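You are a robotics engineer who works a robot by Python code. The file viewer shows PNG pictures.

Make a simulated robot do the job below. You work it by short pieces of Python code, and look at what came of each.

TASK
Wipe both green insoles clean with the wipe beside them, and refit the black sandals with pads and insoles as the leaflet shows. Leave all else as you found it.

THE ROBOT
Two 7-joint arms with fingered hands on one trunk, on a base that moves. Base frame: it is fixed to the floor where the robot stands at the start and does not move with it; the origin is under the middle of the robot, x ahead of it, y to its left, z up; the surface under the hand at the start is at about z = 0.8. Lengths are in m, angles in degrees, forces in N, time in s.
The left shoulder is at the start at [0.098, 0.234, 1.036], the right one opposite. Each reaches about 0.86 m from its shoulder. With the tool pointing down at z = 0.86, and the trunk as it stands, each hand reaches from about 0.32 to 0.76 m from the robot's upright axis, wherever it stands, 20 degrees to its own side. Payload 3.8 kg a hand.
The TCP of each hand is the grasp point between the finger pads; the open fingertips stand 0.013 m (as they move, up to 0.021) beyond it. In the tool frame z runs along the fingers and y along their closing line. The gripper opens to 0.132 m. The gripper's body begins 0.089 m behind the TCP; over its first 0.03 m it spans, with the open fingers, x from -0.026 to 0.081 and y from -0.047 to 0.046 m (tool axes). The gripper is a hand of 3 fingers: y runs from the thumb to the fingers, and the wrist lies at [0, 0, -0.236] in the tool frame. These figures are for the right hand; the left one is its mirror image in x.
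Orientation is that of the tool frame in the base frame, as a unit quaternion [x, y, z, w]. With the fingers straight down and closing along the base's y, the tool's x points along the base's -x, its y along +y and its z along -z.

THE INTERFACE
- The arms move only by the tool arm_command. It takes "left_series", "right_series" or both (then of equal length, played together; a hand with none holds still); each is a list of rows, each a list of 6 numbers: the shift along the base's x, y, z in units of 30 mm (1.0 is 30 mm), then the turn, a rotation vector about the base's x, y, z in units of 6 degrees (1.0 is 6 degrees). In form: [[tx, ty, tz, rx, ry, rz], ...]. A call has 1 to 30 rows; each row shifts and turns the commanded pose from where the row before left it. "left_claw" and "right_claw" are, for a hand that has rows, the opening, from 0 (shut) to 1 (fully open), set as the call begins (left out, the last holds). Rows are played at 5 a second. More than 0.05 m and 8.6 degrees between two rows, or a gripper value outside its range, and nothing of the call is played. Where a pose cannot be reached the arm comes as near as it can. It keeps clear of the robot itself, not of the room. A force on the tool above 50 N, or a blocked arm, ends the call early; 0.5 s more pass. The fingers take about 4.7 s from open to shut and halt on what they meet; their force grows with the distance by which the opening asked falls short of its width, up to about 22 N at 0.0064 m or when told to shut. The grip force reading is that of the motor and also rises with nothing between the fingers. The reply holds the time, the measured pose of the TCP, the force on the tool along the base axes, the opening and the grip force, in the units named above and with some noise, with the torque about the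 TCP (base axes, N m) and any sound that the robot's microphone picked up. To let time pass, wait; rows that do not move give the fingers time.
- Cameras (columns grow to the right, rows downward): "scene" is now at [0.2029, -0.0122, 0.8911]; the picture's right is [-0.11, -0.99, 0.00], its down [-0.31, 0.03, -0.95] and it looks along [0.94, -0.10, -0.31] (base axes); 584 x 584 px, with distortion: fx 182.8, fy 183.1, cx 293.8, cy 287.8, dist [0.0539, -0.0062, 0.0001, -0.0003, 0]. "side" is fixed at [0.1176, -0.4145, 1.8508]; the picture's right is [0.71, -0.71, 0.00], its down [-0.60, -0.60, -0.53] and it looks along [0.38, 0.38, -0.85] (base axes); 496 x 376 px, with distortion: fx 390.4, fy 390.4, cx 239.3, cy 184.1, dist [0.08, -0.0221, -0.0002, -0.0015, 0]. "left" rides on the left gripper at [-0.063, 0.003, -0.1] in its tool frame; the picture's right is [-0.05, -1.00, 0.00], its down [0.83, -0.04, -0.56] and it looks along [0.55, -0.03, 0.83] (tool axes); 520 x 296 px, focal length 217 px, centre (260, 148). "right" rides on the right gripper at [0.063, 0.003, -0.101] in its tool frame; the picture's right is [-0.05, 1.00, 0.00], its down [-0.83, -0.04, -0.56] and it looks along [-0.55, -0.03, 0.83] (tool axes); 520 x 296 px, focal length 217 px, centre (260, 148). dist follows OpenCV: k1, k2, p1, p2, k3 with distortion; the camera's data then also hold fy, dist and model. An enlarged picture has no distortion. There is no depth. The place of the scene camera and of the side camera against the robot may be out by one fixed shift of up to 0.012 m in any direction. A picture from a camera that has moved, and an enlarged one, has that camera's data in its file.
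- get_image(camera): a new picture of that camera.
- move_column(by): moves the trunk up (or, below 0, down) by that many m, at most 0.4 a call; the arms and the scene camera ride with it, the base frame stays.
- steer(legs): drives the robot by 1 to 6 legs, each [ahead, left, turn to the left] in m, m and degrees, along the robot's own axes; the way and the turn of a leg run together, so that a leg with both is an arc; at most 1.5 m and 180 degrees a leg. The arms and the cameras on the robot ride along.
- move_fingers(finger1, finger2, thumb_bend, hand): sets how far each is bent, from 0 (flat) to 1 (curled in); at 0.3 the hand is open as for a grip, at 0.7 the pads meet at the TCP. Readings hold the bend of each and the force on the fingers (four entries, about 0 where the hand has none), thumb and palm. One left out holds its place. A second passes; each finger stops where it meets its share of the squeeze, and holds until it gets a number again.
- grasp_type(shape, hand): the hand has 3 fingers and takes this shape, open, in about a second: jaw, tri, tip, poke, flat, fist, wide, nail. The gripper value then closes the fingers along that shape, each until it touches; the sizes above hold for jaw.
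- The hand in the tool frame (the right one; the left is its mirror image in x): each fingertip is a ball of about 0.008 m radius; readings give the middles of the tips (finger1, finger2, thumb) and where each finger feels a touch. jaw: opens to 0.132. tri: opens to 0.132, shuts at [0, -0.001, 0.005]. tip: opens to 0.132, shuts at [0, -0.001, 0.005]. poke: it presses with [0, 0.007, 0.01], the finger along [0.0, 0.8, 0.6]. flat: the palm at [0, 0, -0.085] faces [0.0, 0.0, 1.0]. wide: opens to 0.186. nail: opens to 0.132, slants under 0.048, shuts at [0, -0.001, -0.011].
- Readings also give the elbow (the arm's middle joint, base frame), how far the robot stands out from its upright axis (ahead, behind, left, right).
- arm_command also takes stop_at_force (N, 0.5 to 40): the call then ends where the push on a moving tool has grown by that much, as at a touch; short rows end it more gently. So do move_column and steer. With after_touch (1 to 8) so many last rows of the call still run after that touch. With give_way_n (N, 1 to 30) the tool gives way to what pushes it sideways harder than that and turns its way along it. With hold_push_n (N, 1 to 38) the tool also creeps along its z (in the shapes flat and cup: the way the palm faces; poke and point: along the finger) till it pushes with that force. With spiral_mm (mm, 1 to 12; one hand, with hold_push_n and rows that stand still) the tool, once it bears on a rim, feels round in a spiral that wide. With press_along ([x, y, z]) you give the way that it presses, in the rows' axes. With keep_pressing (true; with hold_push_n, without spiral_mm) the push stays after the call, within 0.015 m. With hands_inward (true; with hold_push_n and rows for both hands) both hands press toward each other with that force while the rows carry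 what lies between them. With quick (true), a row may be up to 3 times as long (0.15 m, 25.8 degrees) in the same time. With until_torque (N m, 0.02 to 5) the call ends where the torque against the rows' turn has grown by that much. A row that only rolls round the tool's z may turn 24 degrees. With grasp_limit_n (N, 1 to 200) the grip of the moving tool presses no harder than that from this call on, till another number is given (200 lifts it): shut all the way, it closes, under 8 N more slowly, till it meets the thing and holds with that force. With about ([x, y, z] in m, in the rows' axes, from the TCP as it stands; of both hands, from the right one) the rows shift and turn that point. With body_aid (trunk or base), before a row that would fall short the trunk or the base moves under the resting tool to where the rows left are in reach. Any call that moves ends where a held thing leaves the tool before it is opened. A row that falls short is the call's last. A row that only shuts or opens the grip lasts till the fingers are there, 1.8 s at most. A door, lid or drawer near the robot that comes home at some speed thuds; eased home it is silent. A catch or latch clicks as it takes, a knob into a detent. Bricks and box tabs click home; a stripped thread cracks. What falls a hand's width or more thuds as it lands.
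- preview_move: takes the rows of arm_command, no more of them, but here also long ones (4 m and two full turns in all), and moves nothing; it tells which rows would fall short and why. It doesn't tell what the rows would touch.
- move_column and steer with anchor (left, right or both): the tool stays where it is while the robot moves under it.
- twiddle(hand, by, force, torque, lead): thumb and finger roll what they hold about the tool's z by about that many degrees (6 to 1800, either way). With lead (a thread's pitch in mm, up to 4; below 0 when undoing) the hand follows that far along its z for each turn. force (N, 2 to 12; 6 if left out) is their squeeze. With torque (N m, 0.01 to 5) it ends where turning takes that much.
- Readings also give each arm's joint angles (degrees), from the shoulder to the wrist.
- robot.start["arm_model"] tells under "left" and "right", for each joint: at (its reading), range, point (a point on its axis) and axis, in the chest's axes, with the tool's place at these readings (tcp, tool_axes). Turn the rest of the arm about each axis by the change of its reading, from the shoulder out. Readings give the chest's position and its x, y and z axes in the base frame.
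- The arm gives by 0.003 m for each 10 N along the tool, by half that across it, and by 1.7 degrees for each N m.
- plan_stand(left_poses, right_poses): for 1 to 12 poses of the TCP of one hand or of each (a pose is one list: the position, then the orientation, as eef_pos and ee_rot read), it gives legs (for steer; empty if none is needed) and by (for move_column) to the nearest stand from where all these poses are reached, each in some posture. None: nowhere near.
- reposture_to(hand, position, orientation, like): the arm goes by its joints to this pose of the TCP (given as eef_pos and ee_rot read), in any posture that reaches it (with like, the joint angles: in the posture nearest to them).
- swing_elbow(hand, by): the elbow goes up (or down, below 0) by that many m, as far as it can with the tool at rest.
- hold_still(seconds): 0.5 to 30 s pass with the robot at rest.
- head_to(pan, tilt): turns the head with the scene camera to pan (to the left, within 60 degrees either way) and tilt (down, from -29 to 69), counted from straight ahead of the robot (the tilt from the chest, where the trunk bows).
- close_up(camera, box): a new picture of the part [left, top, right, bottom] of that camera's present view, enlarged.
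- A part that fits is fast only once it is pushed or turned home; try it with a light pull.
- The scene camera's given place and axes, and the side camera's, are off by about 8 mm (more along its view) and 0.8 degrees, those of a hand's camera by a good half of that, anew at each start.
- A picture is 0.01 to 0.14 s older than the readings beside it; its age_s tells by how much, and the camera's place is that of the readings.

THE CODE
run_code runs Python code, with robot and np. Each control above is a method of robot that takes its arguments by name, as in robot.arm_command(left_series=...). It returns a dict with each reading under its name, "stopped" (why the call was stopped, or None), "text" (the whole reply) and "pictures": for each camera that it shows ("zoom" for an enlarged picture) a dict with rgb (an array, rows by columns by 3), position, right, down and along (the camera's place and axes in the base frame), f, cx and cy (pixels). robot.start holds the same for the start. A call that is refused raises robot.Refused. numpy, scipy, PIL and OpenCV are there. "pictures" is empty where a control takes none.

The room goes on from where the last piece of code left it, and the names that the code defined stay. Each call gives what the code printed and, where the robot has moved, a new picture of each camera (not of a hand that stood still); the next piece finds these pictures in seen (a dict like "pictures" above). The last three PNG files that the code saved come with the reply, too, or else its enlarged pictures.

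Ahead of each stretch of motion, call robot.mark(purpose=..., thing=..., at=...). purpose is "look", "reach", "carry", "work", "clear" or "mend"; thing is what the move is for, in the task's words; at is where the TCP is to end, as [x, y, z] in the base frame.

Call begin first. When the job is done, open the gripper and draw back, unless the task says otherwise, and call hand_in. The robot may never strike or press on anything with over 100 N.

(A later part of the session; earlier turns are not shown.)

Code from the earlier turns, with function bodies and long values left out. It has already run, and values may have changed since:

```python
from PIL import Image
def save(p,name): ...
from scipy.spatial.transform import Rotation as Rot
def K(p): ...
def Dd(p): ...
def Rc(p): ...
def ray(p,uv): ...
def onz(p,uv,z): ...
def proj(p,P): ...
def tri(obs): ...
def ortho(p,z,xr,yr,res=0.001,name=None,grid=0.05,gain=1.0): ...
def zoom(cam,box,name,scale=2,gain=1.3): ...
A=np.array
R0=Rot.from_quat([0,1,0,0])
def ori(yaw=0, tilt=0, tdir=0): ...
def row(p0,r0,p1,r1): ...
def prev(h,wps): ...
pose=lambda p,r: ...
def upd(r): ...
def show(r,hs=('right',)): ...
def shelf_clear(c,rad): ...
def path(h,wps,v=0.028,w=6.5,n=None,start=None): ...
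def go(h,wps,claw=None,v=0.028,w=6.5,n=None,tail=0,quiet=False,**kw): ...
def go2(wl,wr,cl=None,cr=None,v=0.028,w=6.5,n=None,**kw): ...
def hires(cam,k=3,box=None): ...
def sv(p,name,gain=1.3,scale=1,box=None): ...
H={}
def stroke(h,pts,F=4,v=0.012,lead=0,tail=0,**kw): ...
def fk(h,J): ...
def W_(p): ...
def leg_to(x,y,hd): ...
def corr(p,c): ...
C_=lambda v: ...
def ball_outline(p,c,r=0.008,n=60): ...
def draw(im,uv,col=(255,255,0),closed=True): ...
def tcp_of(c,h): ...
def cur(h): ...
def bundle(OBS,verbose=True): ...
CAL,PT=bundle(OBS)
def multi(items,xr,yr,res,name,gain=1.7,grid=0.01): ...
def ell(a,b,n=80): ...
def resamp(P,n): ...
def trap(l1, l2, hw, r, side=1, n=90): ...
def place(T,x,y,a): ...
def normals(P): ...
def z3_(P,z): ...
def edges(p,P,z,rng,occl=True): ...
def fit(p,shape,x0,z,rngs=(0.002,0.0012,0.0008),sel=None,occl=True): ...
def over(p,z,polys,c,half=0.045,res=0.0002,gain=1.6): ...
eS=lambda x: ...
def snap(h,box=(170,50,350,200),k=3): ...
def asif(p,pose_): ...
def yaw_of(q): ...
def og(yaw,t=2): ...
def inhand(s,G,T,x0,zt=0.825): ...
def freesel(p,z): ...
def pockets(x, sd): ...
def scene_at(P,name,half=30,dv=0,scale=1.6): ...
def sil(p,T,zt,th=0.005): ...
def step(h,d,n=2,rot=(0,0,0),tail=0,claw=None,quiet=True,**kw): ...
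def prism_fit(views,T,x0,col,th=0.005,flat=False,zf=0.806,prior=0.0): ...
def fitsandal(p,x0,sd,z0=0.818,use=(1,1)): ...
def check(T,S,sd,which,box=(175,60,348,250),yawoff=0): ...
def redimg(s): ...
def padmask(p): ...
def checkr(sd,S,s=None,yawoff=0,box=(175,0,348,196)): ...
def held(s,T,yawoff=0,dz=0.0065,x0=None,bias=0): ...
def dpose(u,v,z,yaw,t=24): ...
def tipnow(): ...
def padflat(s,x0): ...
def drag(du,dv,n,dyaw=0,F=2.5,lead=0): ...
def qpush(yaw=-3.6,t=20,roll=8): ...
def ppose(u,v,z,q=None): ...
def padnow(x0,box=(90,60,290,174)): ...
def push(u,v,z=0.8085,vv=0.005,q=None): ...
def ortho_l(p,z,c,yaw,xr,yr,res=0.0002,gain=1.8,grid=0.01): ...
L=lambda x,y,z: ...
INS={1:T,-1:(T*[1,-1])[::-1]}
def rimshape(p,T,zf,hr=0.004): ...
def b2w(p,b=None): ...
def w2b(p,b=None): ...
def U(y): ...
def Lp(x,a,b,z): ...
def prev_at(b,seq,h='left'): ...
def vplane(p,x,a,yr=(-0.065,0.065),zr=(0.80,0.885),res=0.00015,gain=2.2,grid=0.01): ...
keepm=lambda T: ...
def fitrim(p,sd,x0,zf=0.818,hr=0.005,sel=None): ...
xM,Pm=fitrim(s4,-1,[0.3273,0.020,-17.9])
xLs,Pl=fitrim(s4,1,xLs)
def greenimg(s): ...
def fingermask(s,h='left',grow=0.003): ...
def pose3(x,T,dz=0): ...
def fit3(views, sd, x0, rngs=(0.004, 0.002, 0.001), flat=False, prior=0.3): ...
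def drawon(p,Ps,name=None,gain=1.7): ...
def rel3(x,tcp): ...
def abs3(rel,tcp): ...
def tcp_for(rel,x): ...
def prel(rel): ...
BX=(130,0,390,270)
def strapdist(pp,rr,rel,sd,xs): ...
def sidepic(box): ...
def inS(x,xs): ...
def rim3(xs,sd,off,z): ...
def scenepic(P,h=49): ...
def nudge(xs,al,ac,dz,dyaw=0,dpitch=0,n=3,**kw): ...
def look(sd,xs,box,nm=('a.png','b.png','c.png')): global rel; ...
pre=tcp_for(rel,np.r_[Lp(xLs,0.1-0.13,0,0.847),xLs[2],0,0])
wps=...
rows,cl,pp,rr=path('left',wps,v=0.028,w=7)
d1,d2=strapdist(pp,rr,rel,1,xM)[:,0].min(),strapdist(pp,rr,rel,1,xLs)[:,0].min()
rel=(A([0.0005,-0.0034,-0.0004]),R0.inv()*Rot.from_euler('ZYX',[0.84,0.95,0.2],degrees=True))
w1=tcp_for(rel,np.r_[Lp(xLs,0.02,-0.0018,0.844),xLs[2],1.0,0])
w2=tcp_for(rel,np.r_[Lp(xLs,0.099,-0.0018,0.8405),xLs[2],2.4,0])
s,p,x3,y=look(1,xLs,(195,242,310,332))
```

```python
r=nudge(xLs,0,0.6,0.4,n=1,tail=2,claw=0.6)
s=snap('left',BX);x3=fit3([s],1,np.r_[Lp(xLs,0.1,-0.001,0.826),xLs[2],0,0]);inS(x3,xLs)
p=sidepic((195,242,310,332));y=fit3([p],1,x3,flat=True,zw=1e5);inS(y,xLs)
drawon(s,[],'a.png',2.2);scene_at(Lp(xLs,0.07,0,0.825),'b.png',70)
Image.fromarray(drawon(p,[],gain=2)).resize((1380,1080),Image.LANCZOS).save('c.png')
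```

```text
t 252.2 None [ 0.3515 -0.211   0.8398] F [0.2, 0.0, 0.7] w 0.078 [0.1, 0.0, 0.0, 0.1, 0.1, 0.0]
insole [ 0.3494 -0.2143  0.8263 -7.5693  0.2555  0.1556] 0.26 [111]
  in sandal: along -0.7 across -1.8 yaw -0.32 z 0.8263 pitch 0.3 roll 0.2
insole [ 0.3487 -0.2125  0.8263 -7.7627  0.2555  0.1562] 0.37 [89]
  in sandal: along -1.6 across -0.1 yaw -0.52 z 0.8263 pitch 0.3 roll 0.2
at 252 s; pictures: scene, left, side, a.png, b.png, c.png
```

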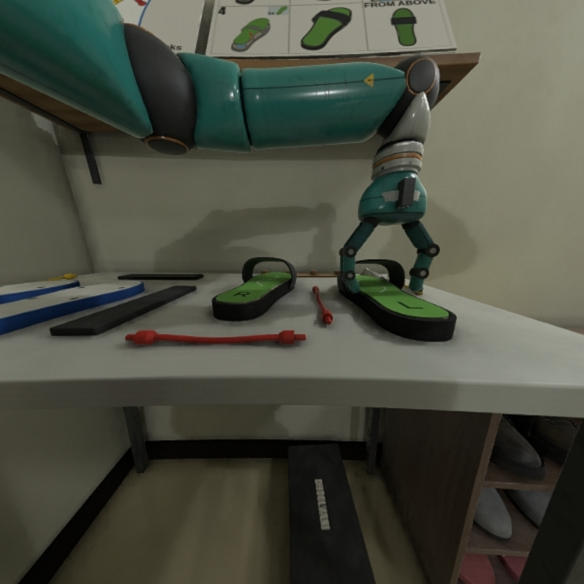

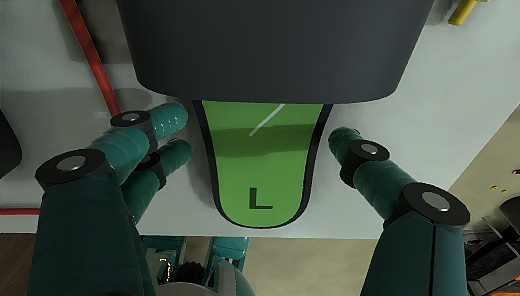

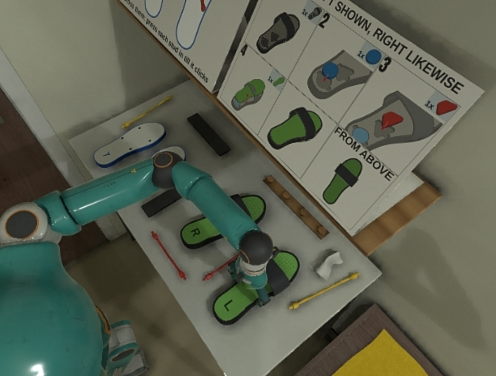

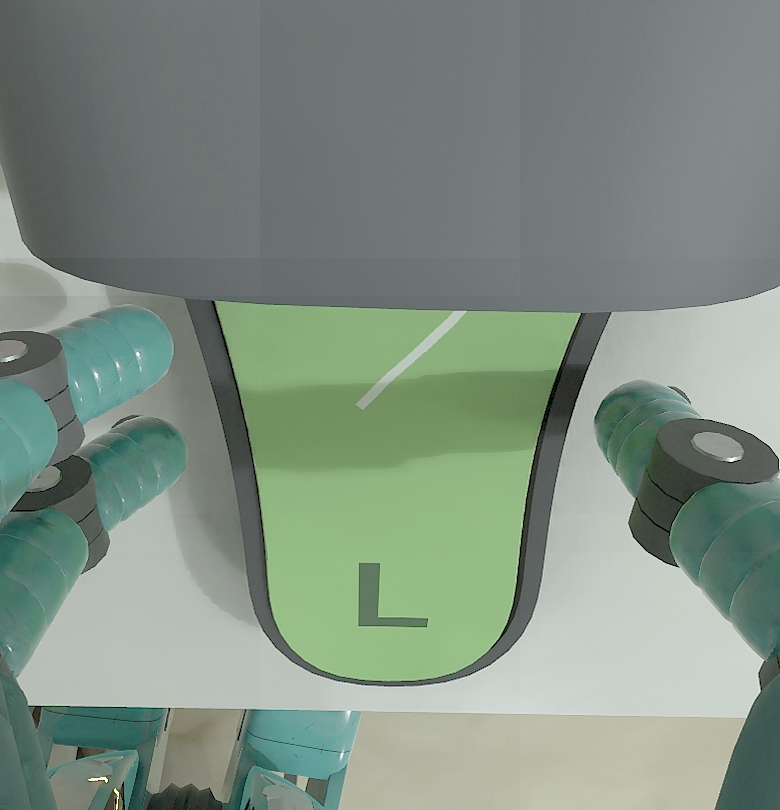

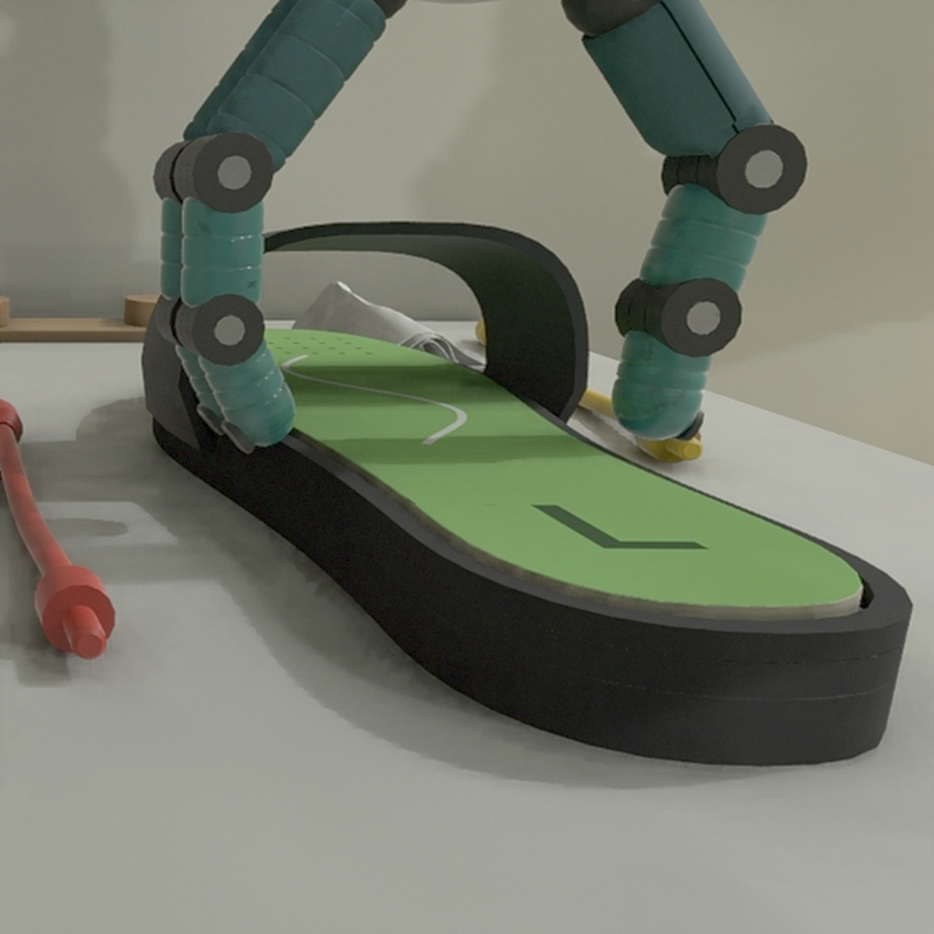

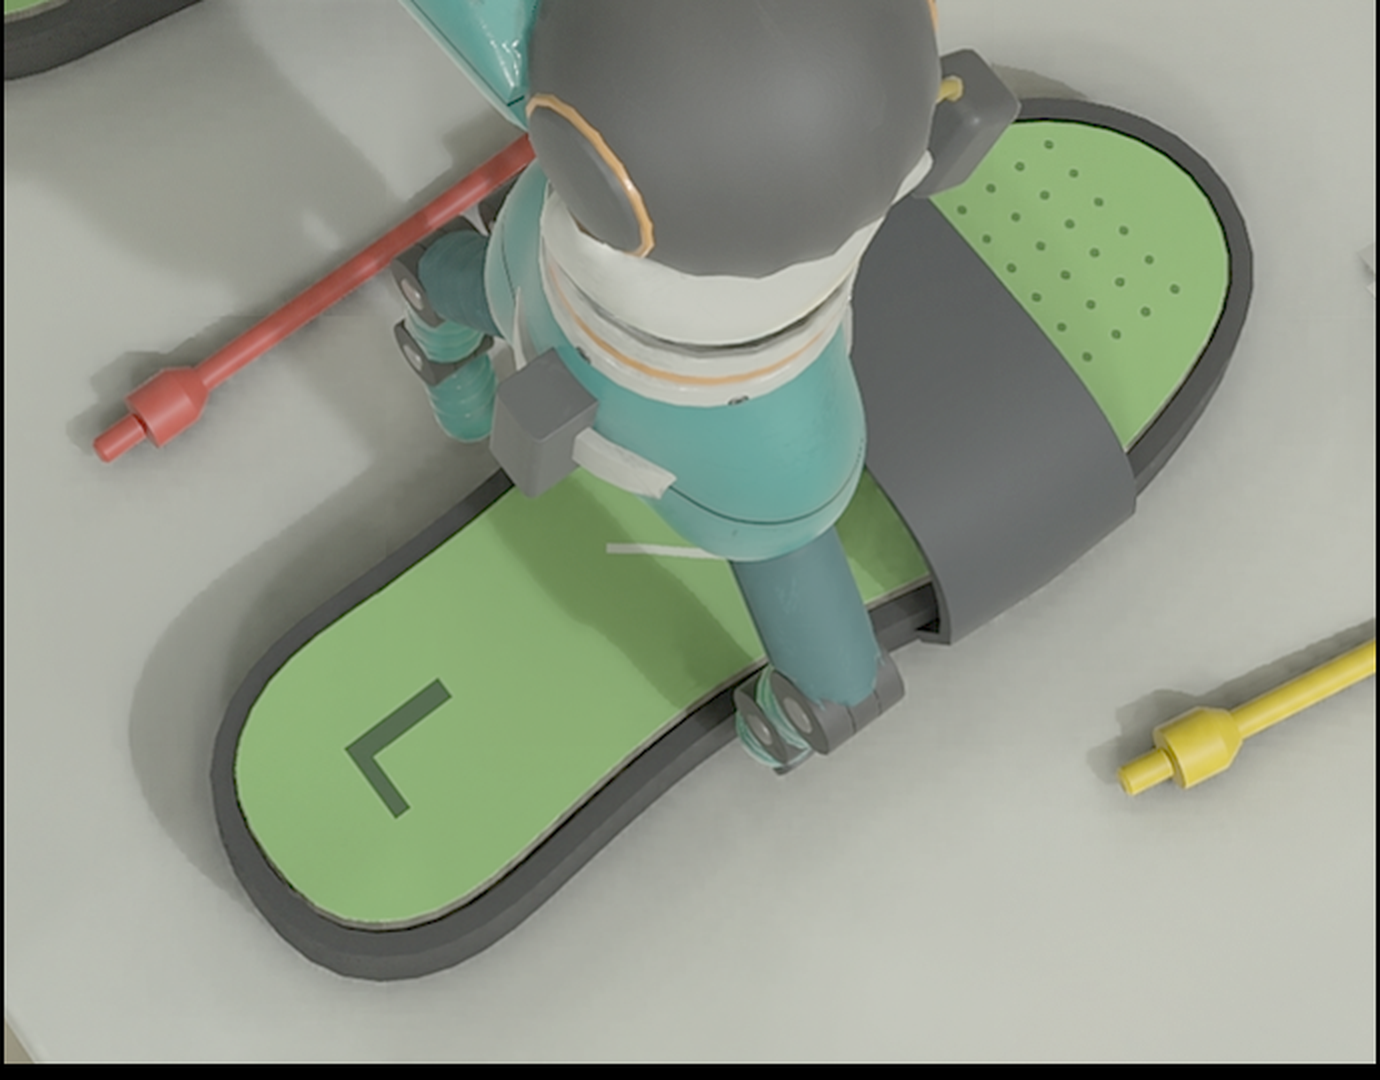

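```python
pk=A([0.335,0.12,0.94]);robot.mark(purpose='clear',thing='black sandals',at=[float(a) for a in pk])
p0,q0=cur('left')
rows,cl,pp,rr=path('left',[(p0+[-0.012,0.002,0.03],ori(-8,2,172)),([0.315,-0.13,0.92],ori(-10)),(pk,ori(-15))],v=0.022);print(len(rows),cl)
assert robot.preview_move(left_series=rows)['text'].startswith('every') and cl>0.02
r=upd(robot.arm_command(left_series=rows,right_series=[[0]*6]*len(rows),left_claw=1.0,right_claw=1.0));show(r,('left','right'))
H['s5']=hires('side',4,(60,85,390,345));s5=corr(H['s5'],CAL['side']);s0=C_('s0')
a=ortho(s0,0.81,(0.18,0.78),(-0.42,0.58),0.0008,gain=1.8);b=ortho(s5,0.81,(0.18,0.78),(-0.42,0.58),0.0008,gain=1.8)
Image.fromarray(np.vstack([a,b])).save('a.png')
p=sidepic((172,185,310,332));Image.fromarray(drawon(p,[],gain=1.3)).resize((1242,1323),Image.LANCZOS).save('b.png')
zoom('scene',[205,240,465,355],'c.png',2.4,1.7)
```

```text
20 0.11388293514288239
t 256.7 stopped None
left [0.334  0.1216 0.9407] yaw -14.9 z [-0.001 -0.004 -1.   ] F [0.0, -0.2, 0.1] w 0.1311 gf 0.0 [0.0, 0.0, 0.0, 0.0, 0.0, 0.0] 
  J [112.6, 98.9, -55.0, 129.9, -64.4, 98.6, -21.4] elb [0.2741, 0.409, 1.122] tips [[-0.0125, 0.0738, 0.005], [0.0119, 0.0742, 0.0052], [-0.0001, -0.076, 0.0037]]
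right [ 0.1342 -0.4311  0.9302] yaw -37.0 z [ 0.004 -0.005 -1.   ] F [-0.4, 0.2, 0.3] w 0.132 gf 0.0 [0.0, 0.0, 0.0, 0.0, 0.0, 0.0] 
  J [94.7, 101.2, -39.8, 126.0, 112.4, -99.9, -19.7] elb [-0.1272, -0.5687, 1.1018] tips [[0.0125, 0.0739, 0.0055], [-0.012, 0.0742, 0.0058], [0.0003, -0.075, 0.0033]]
["left joints allow a turn about the tool's z of: [150.0, -190.0]", "right joints allow a turn about the tool's z of: [190.0, -150.0]"]
at 257 s; pictures: scene, right, left, side, a.png, b.png, c.png
```

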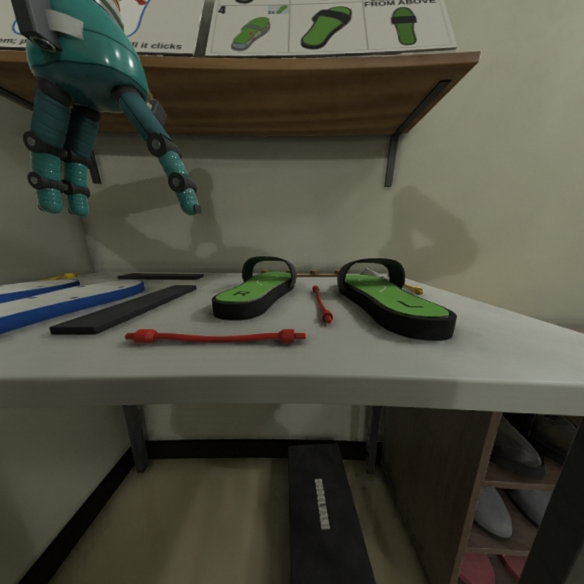

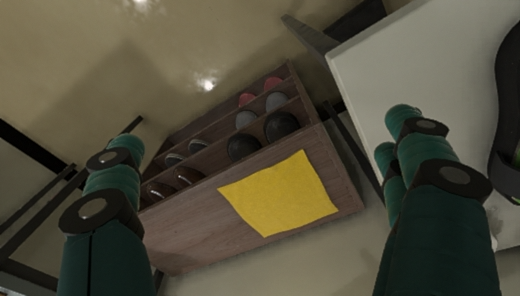

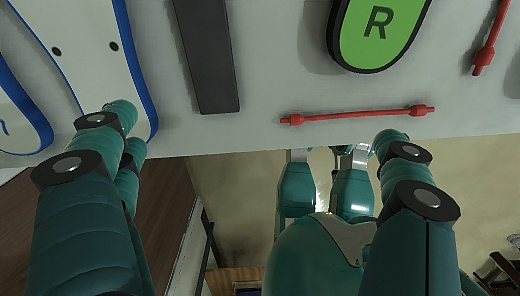

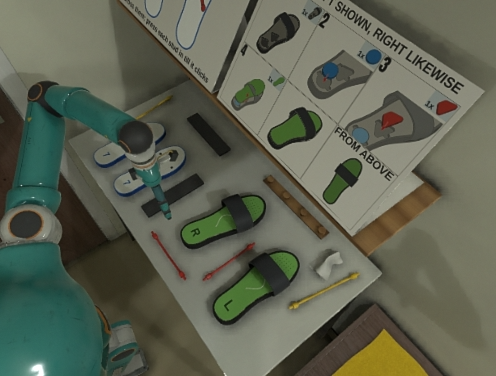

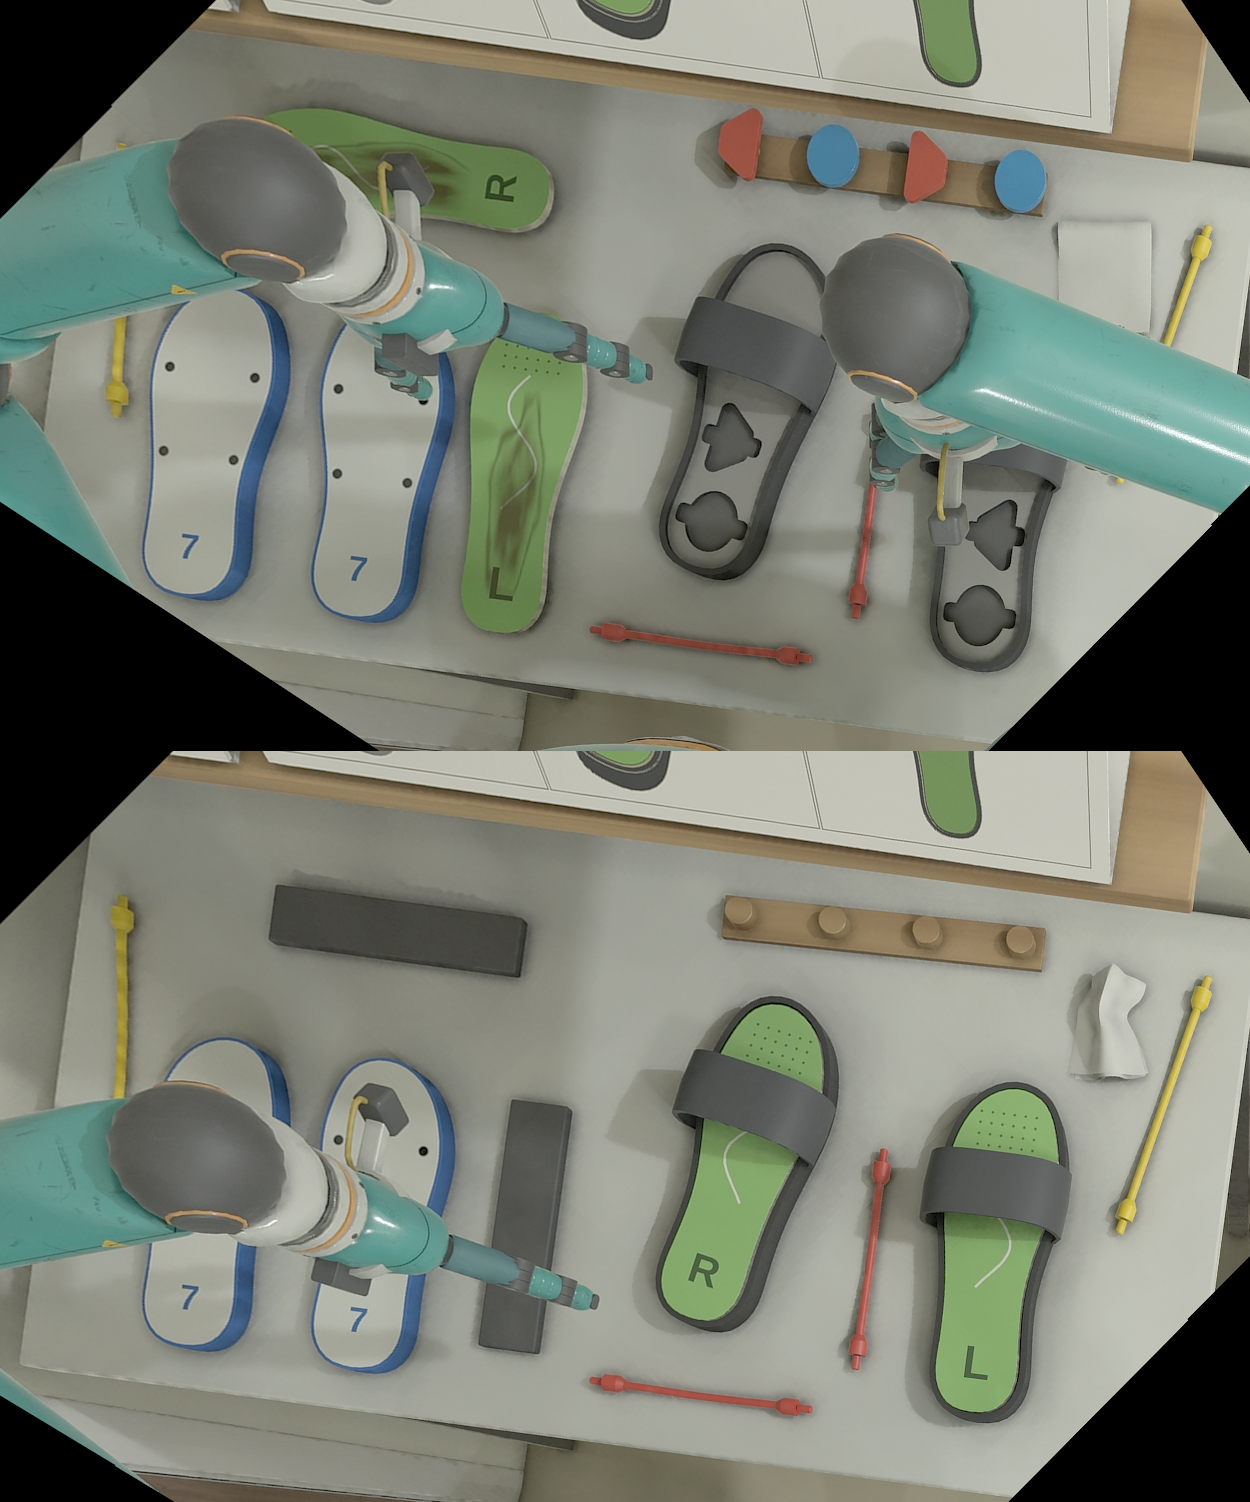

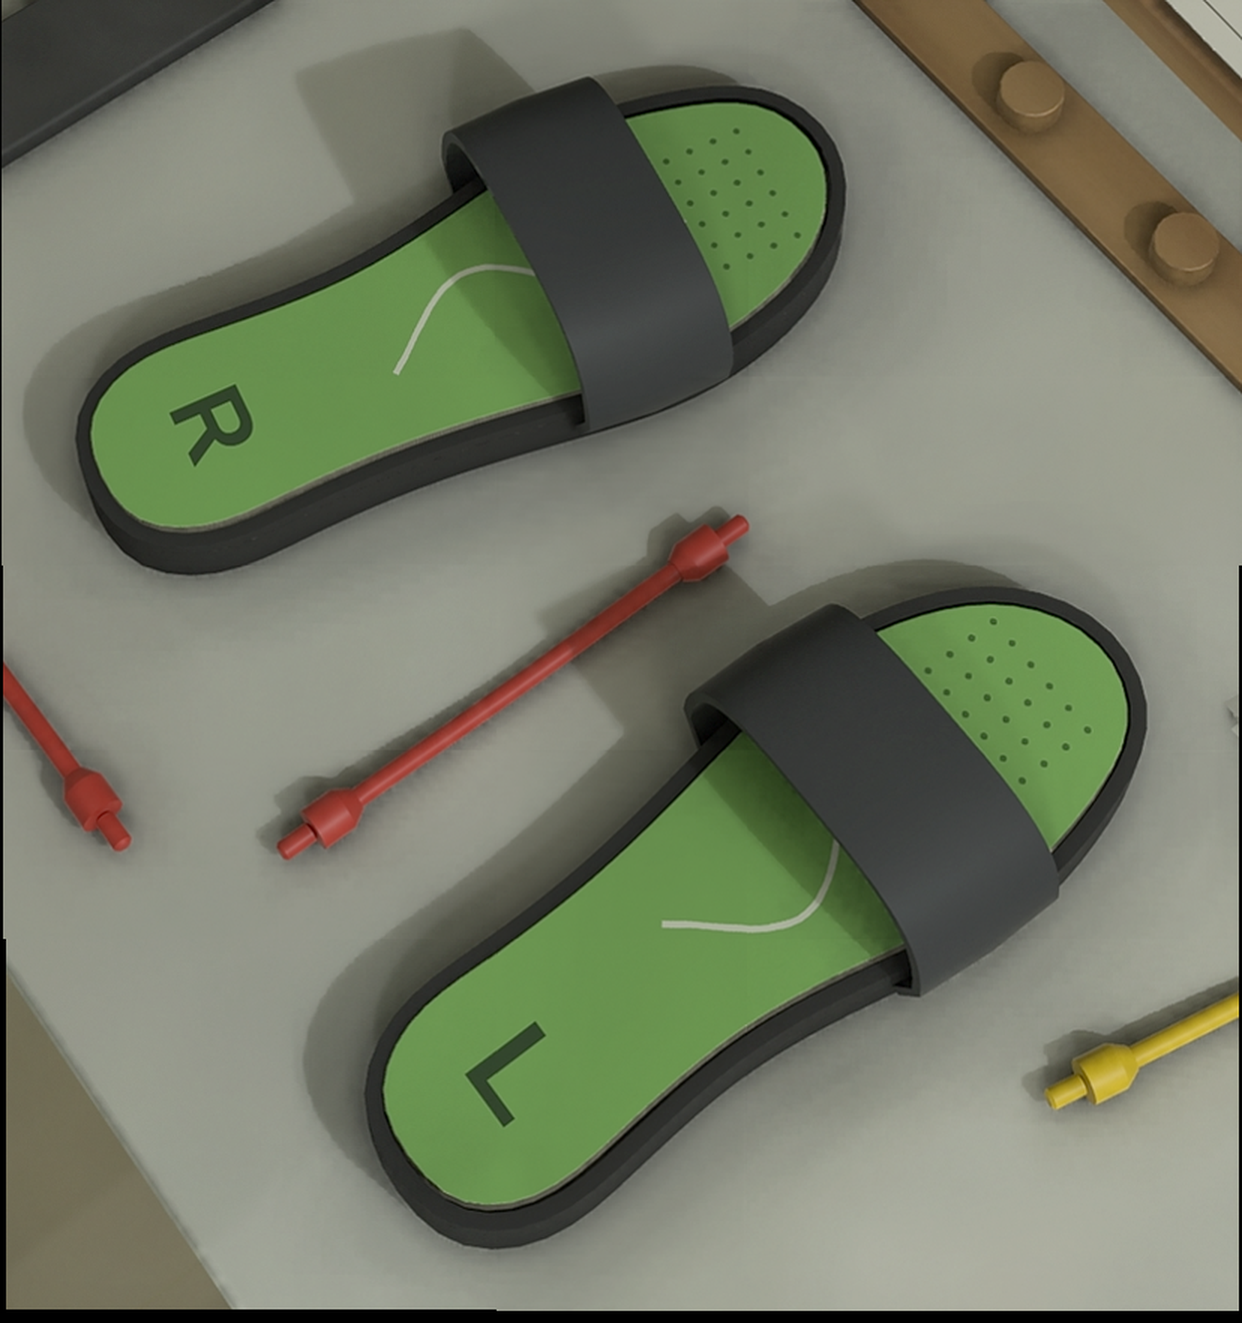

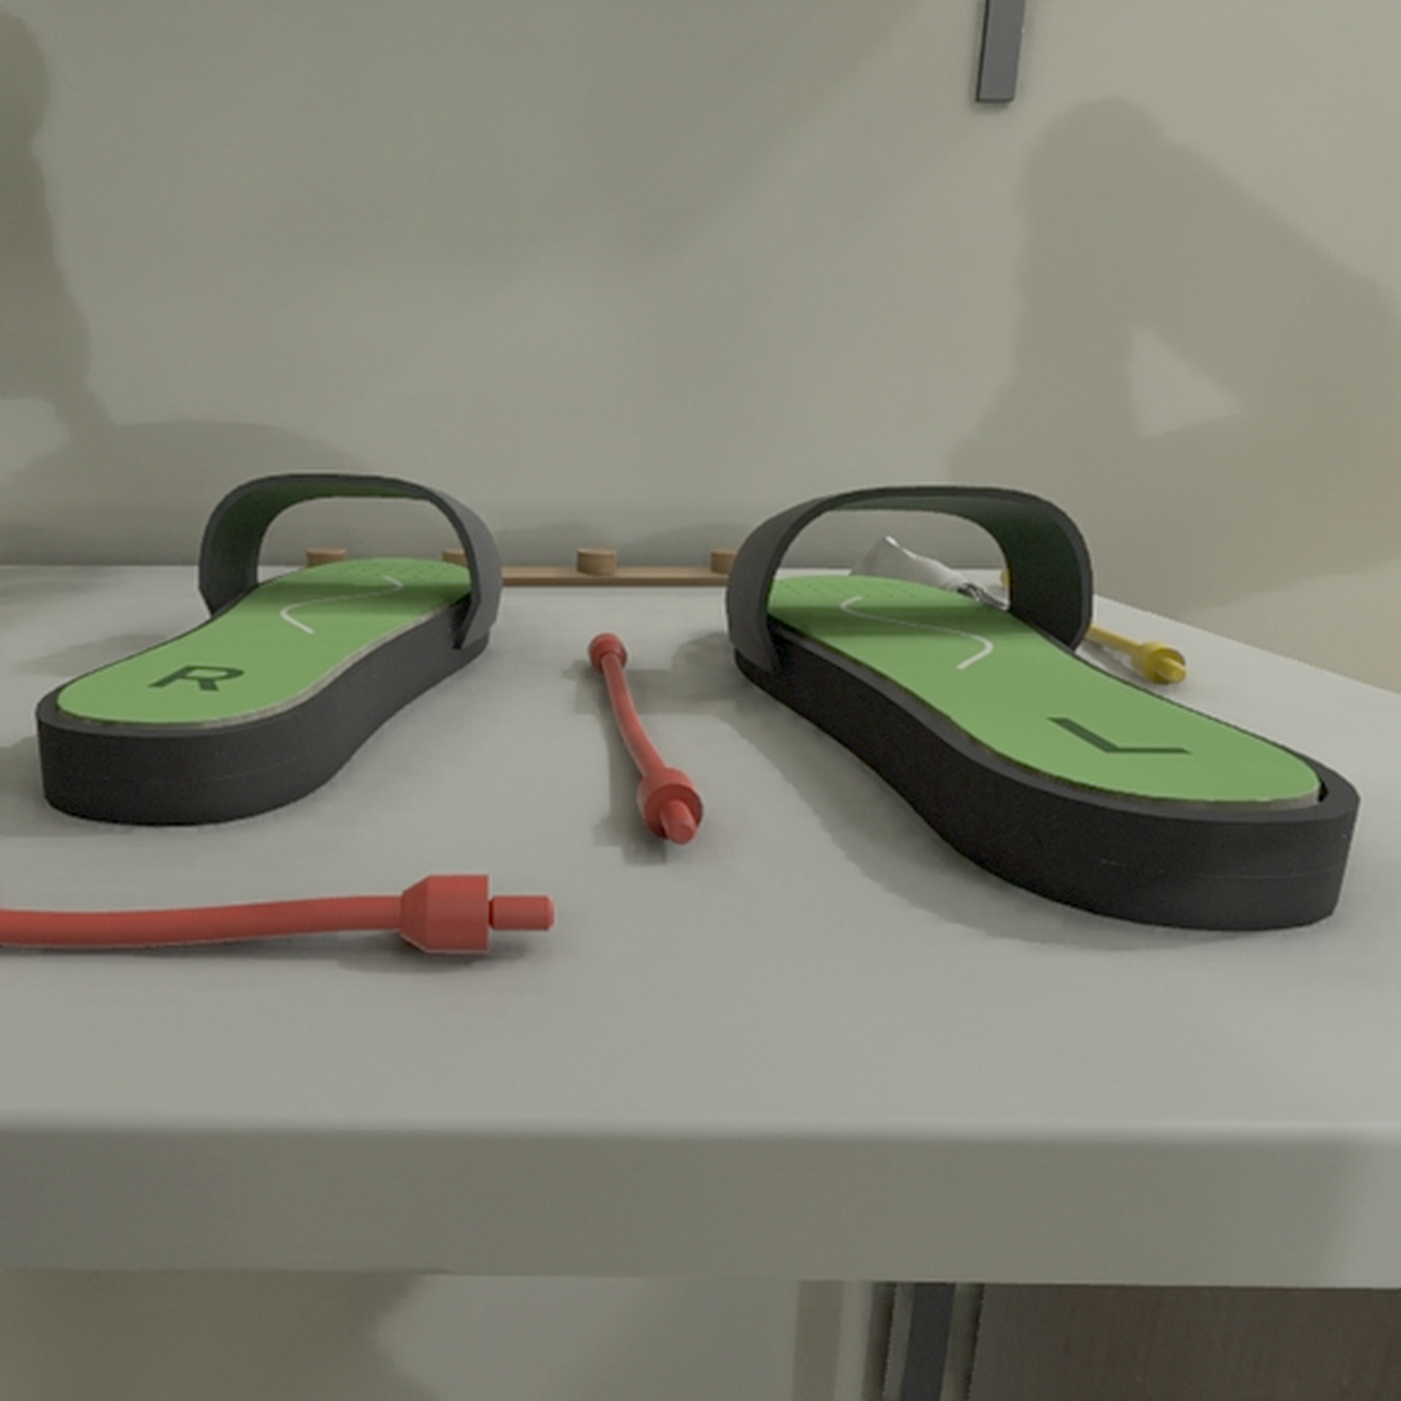

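Request:
hand_in()

```text
Handed in.
```

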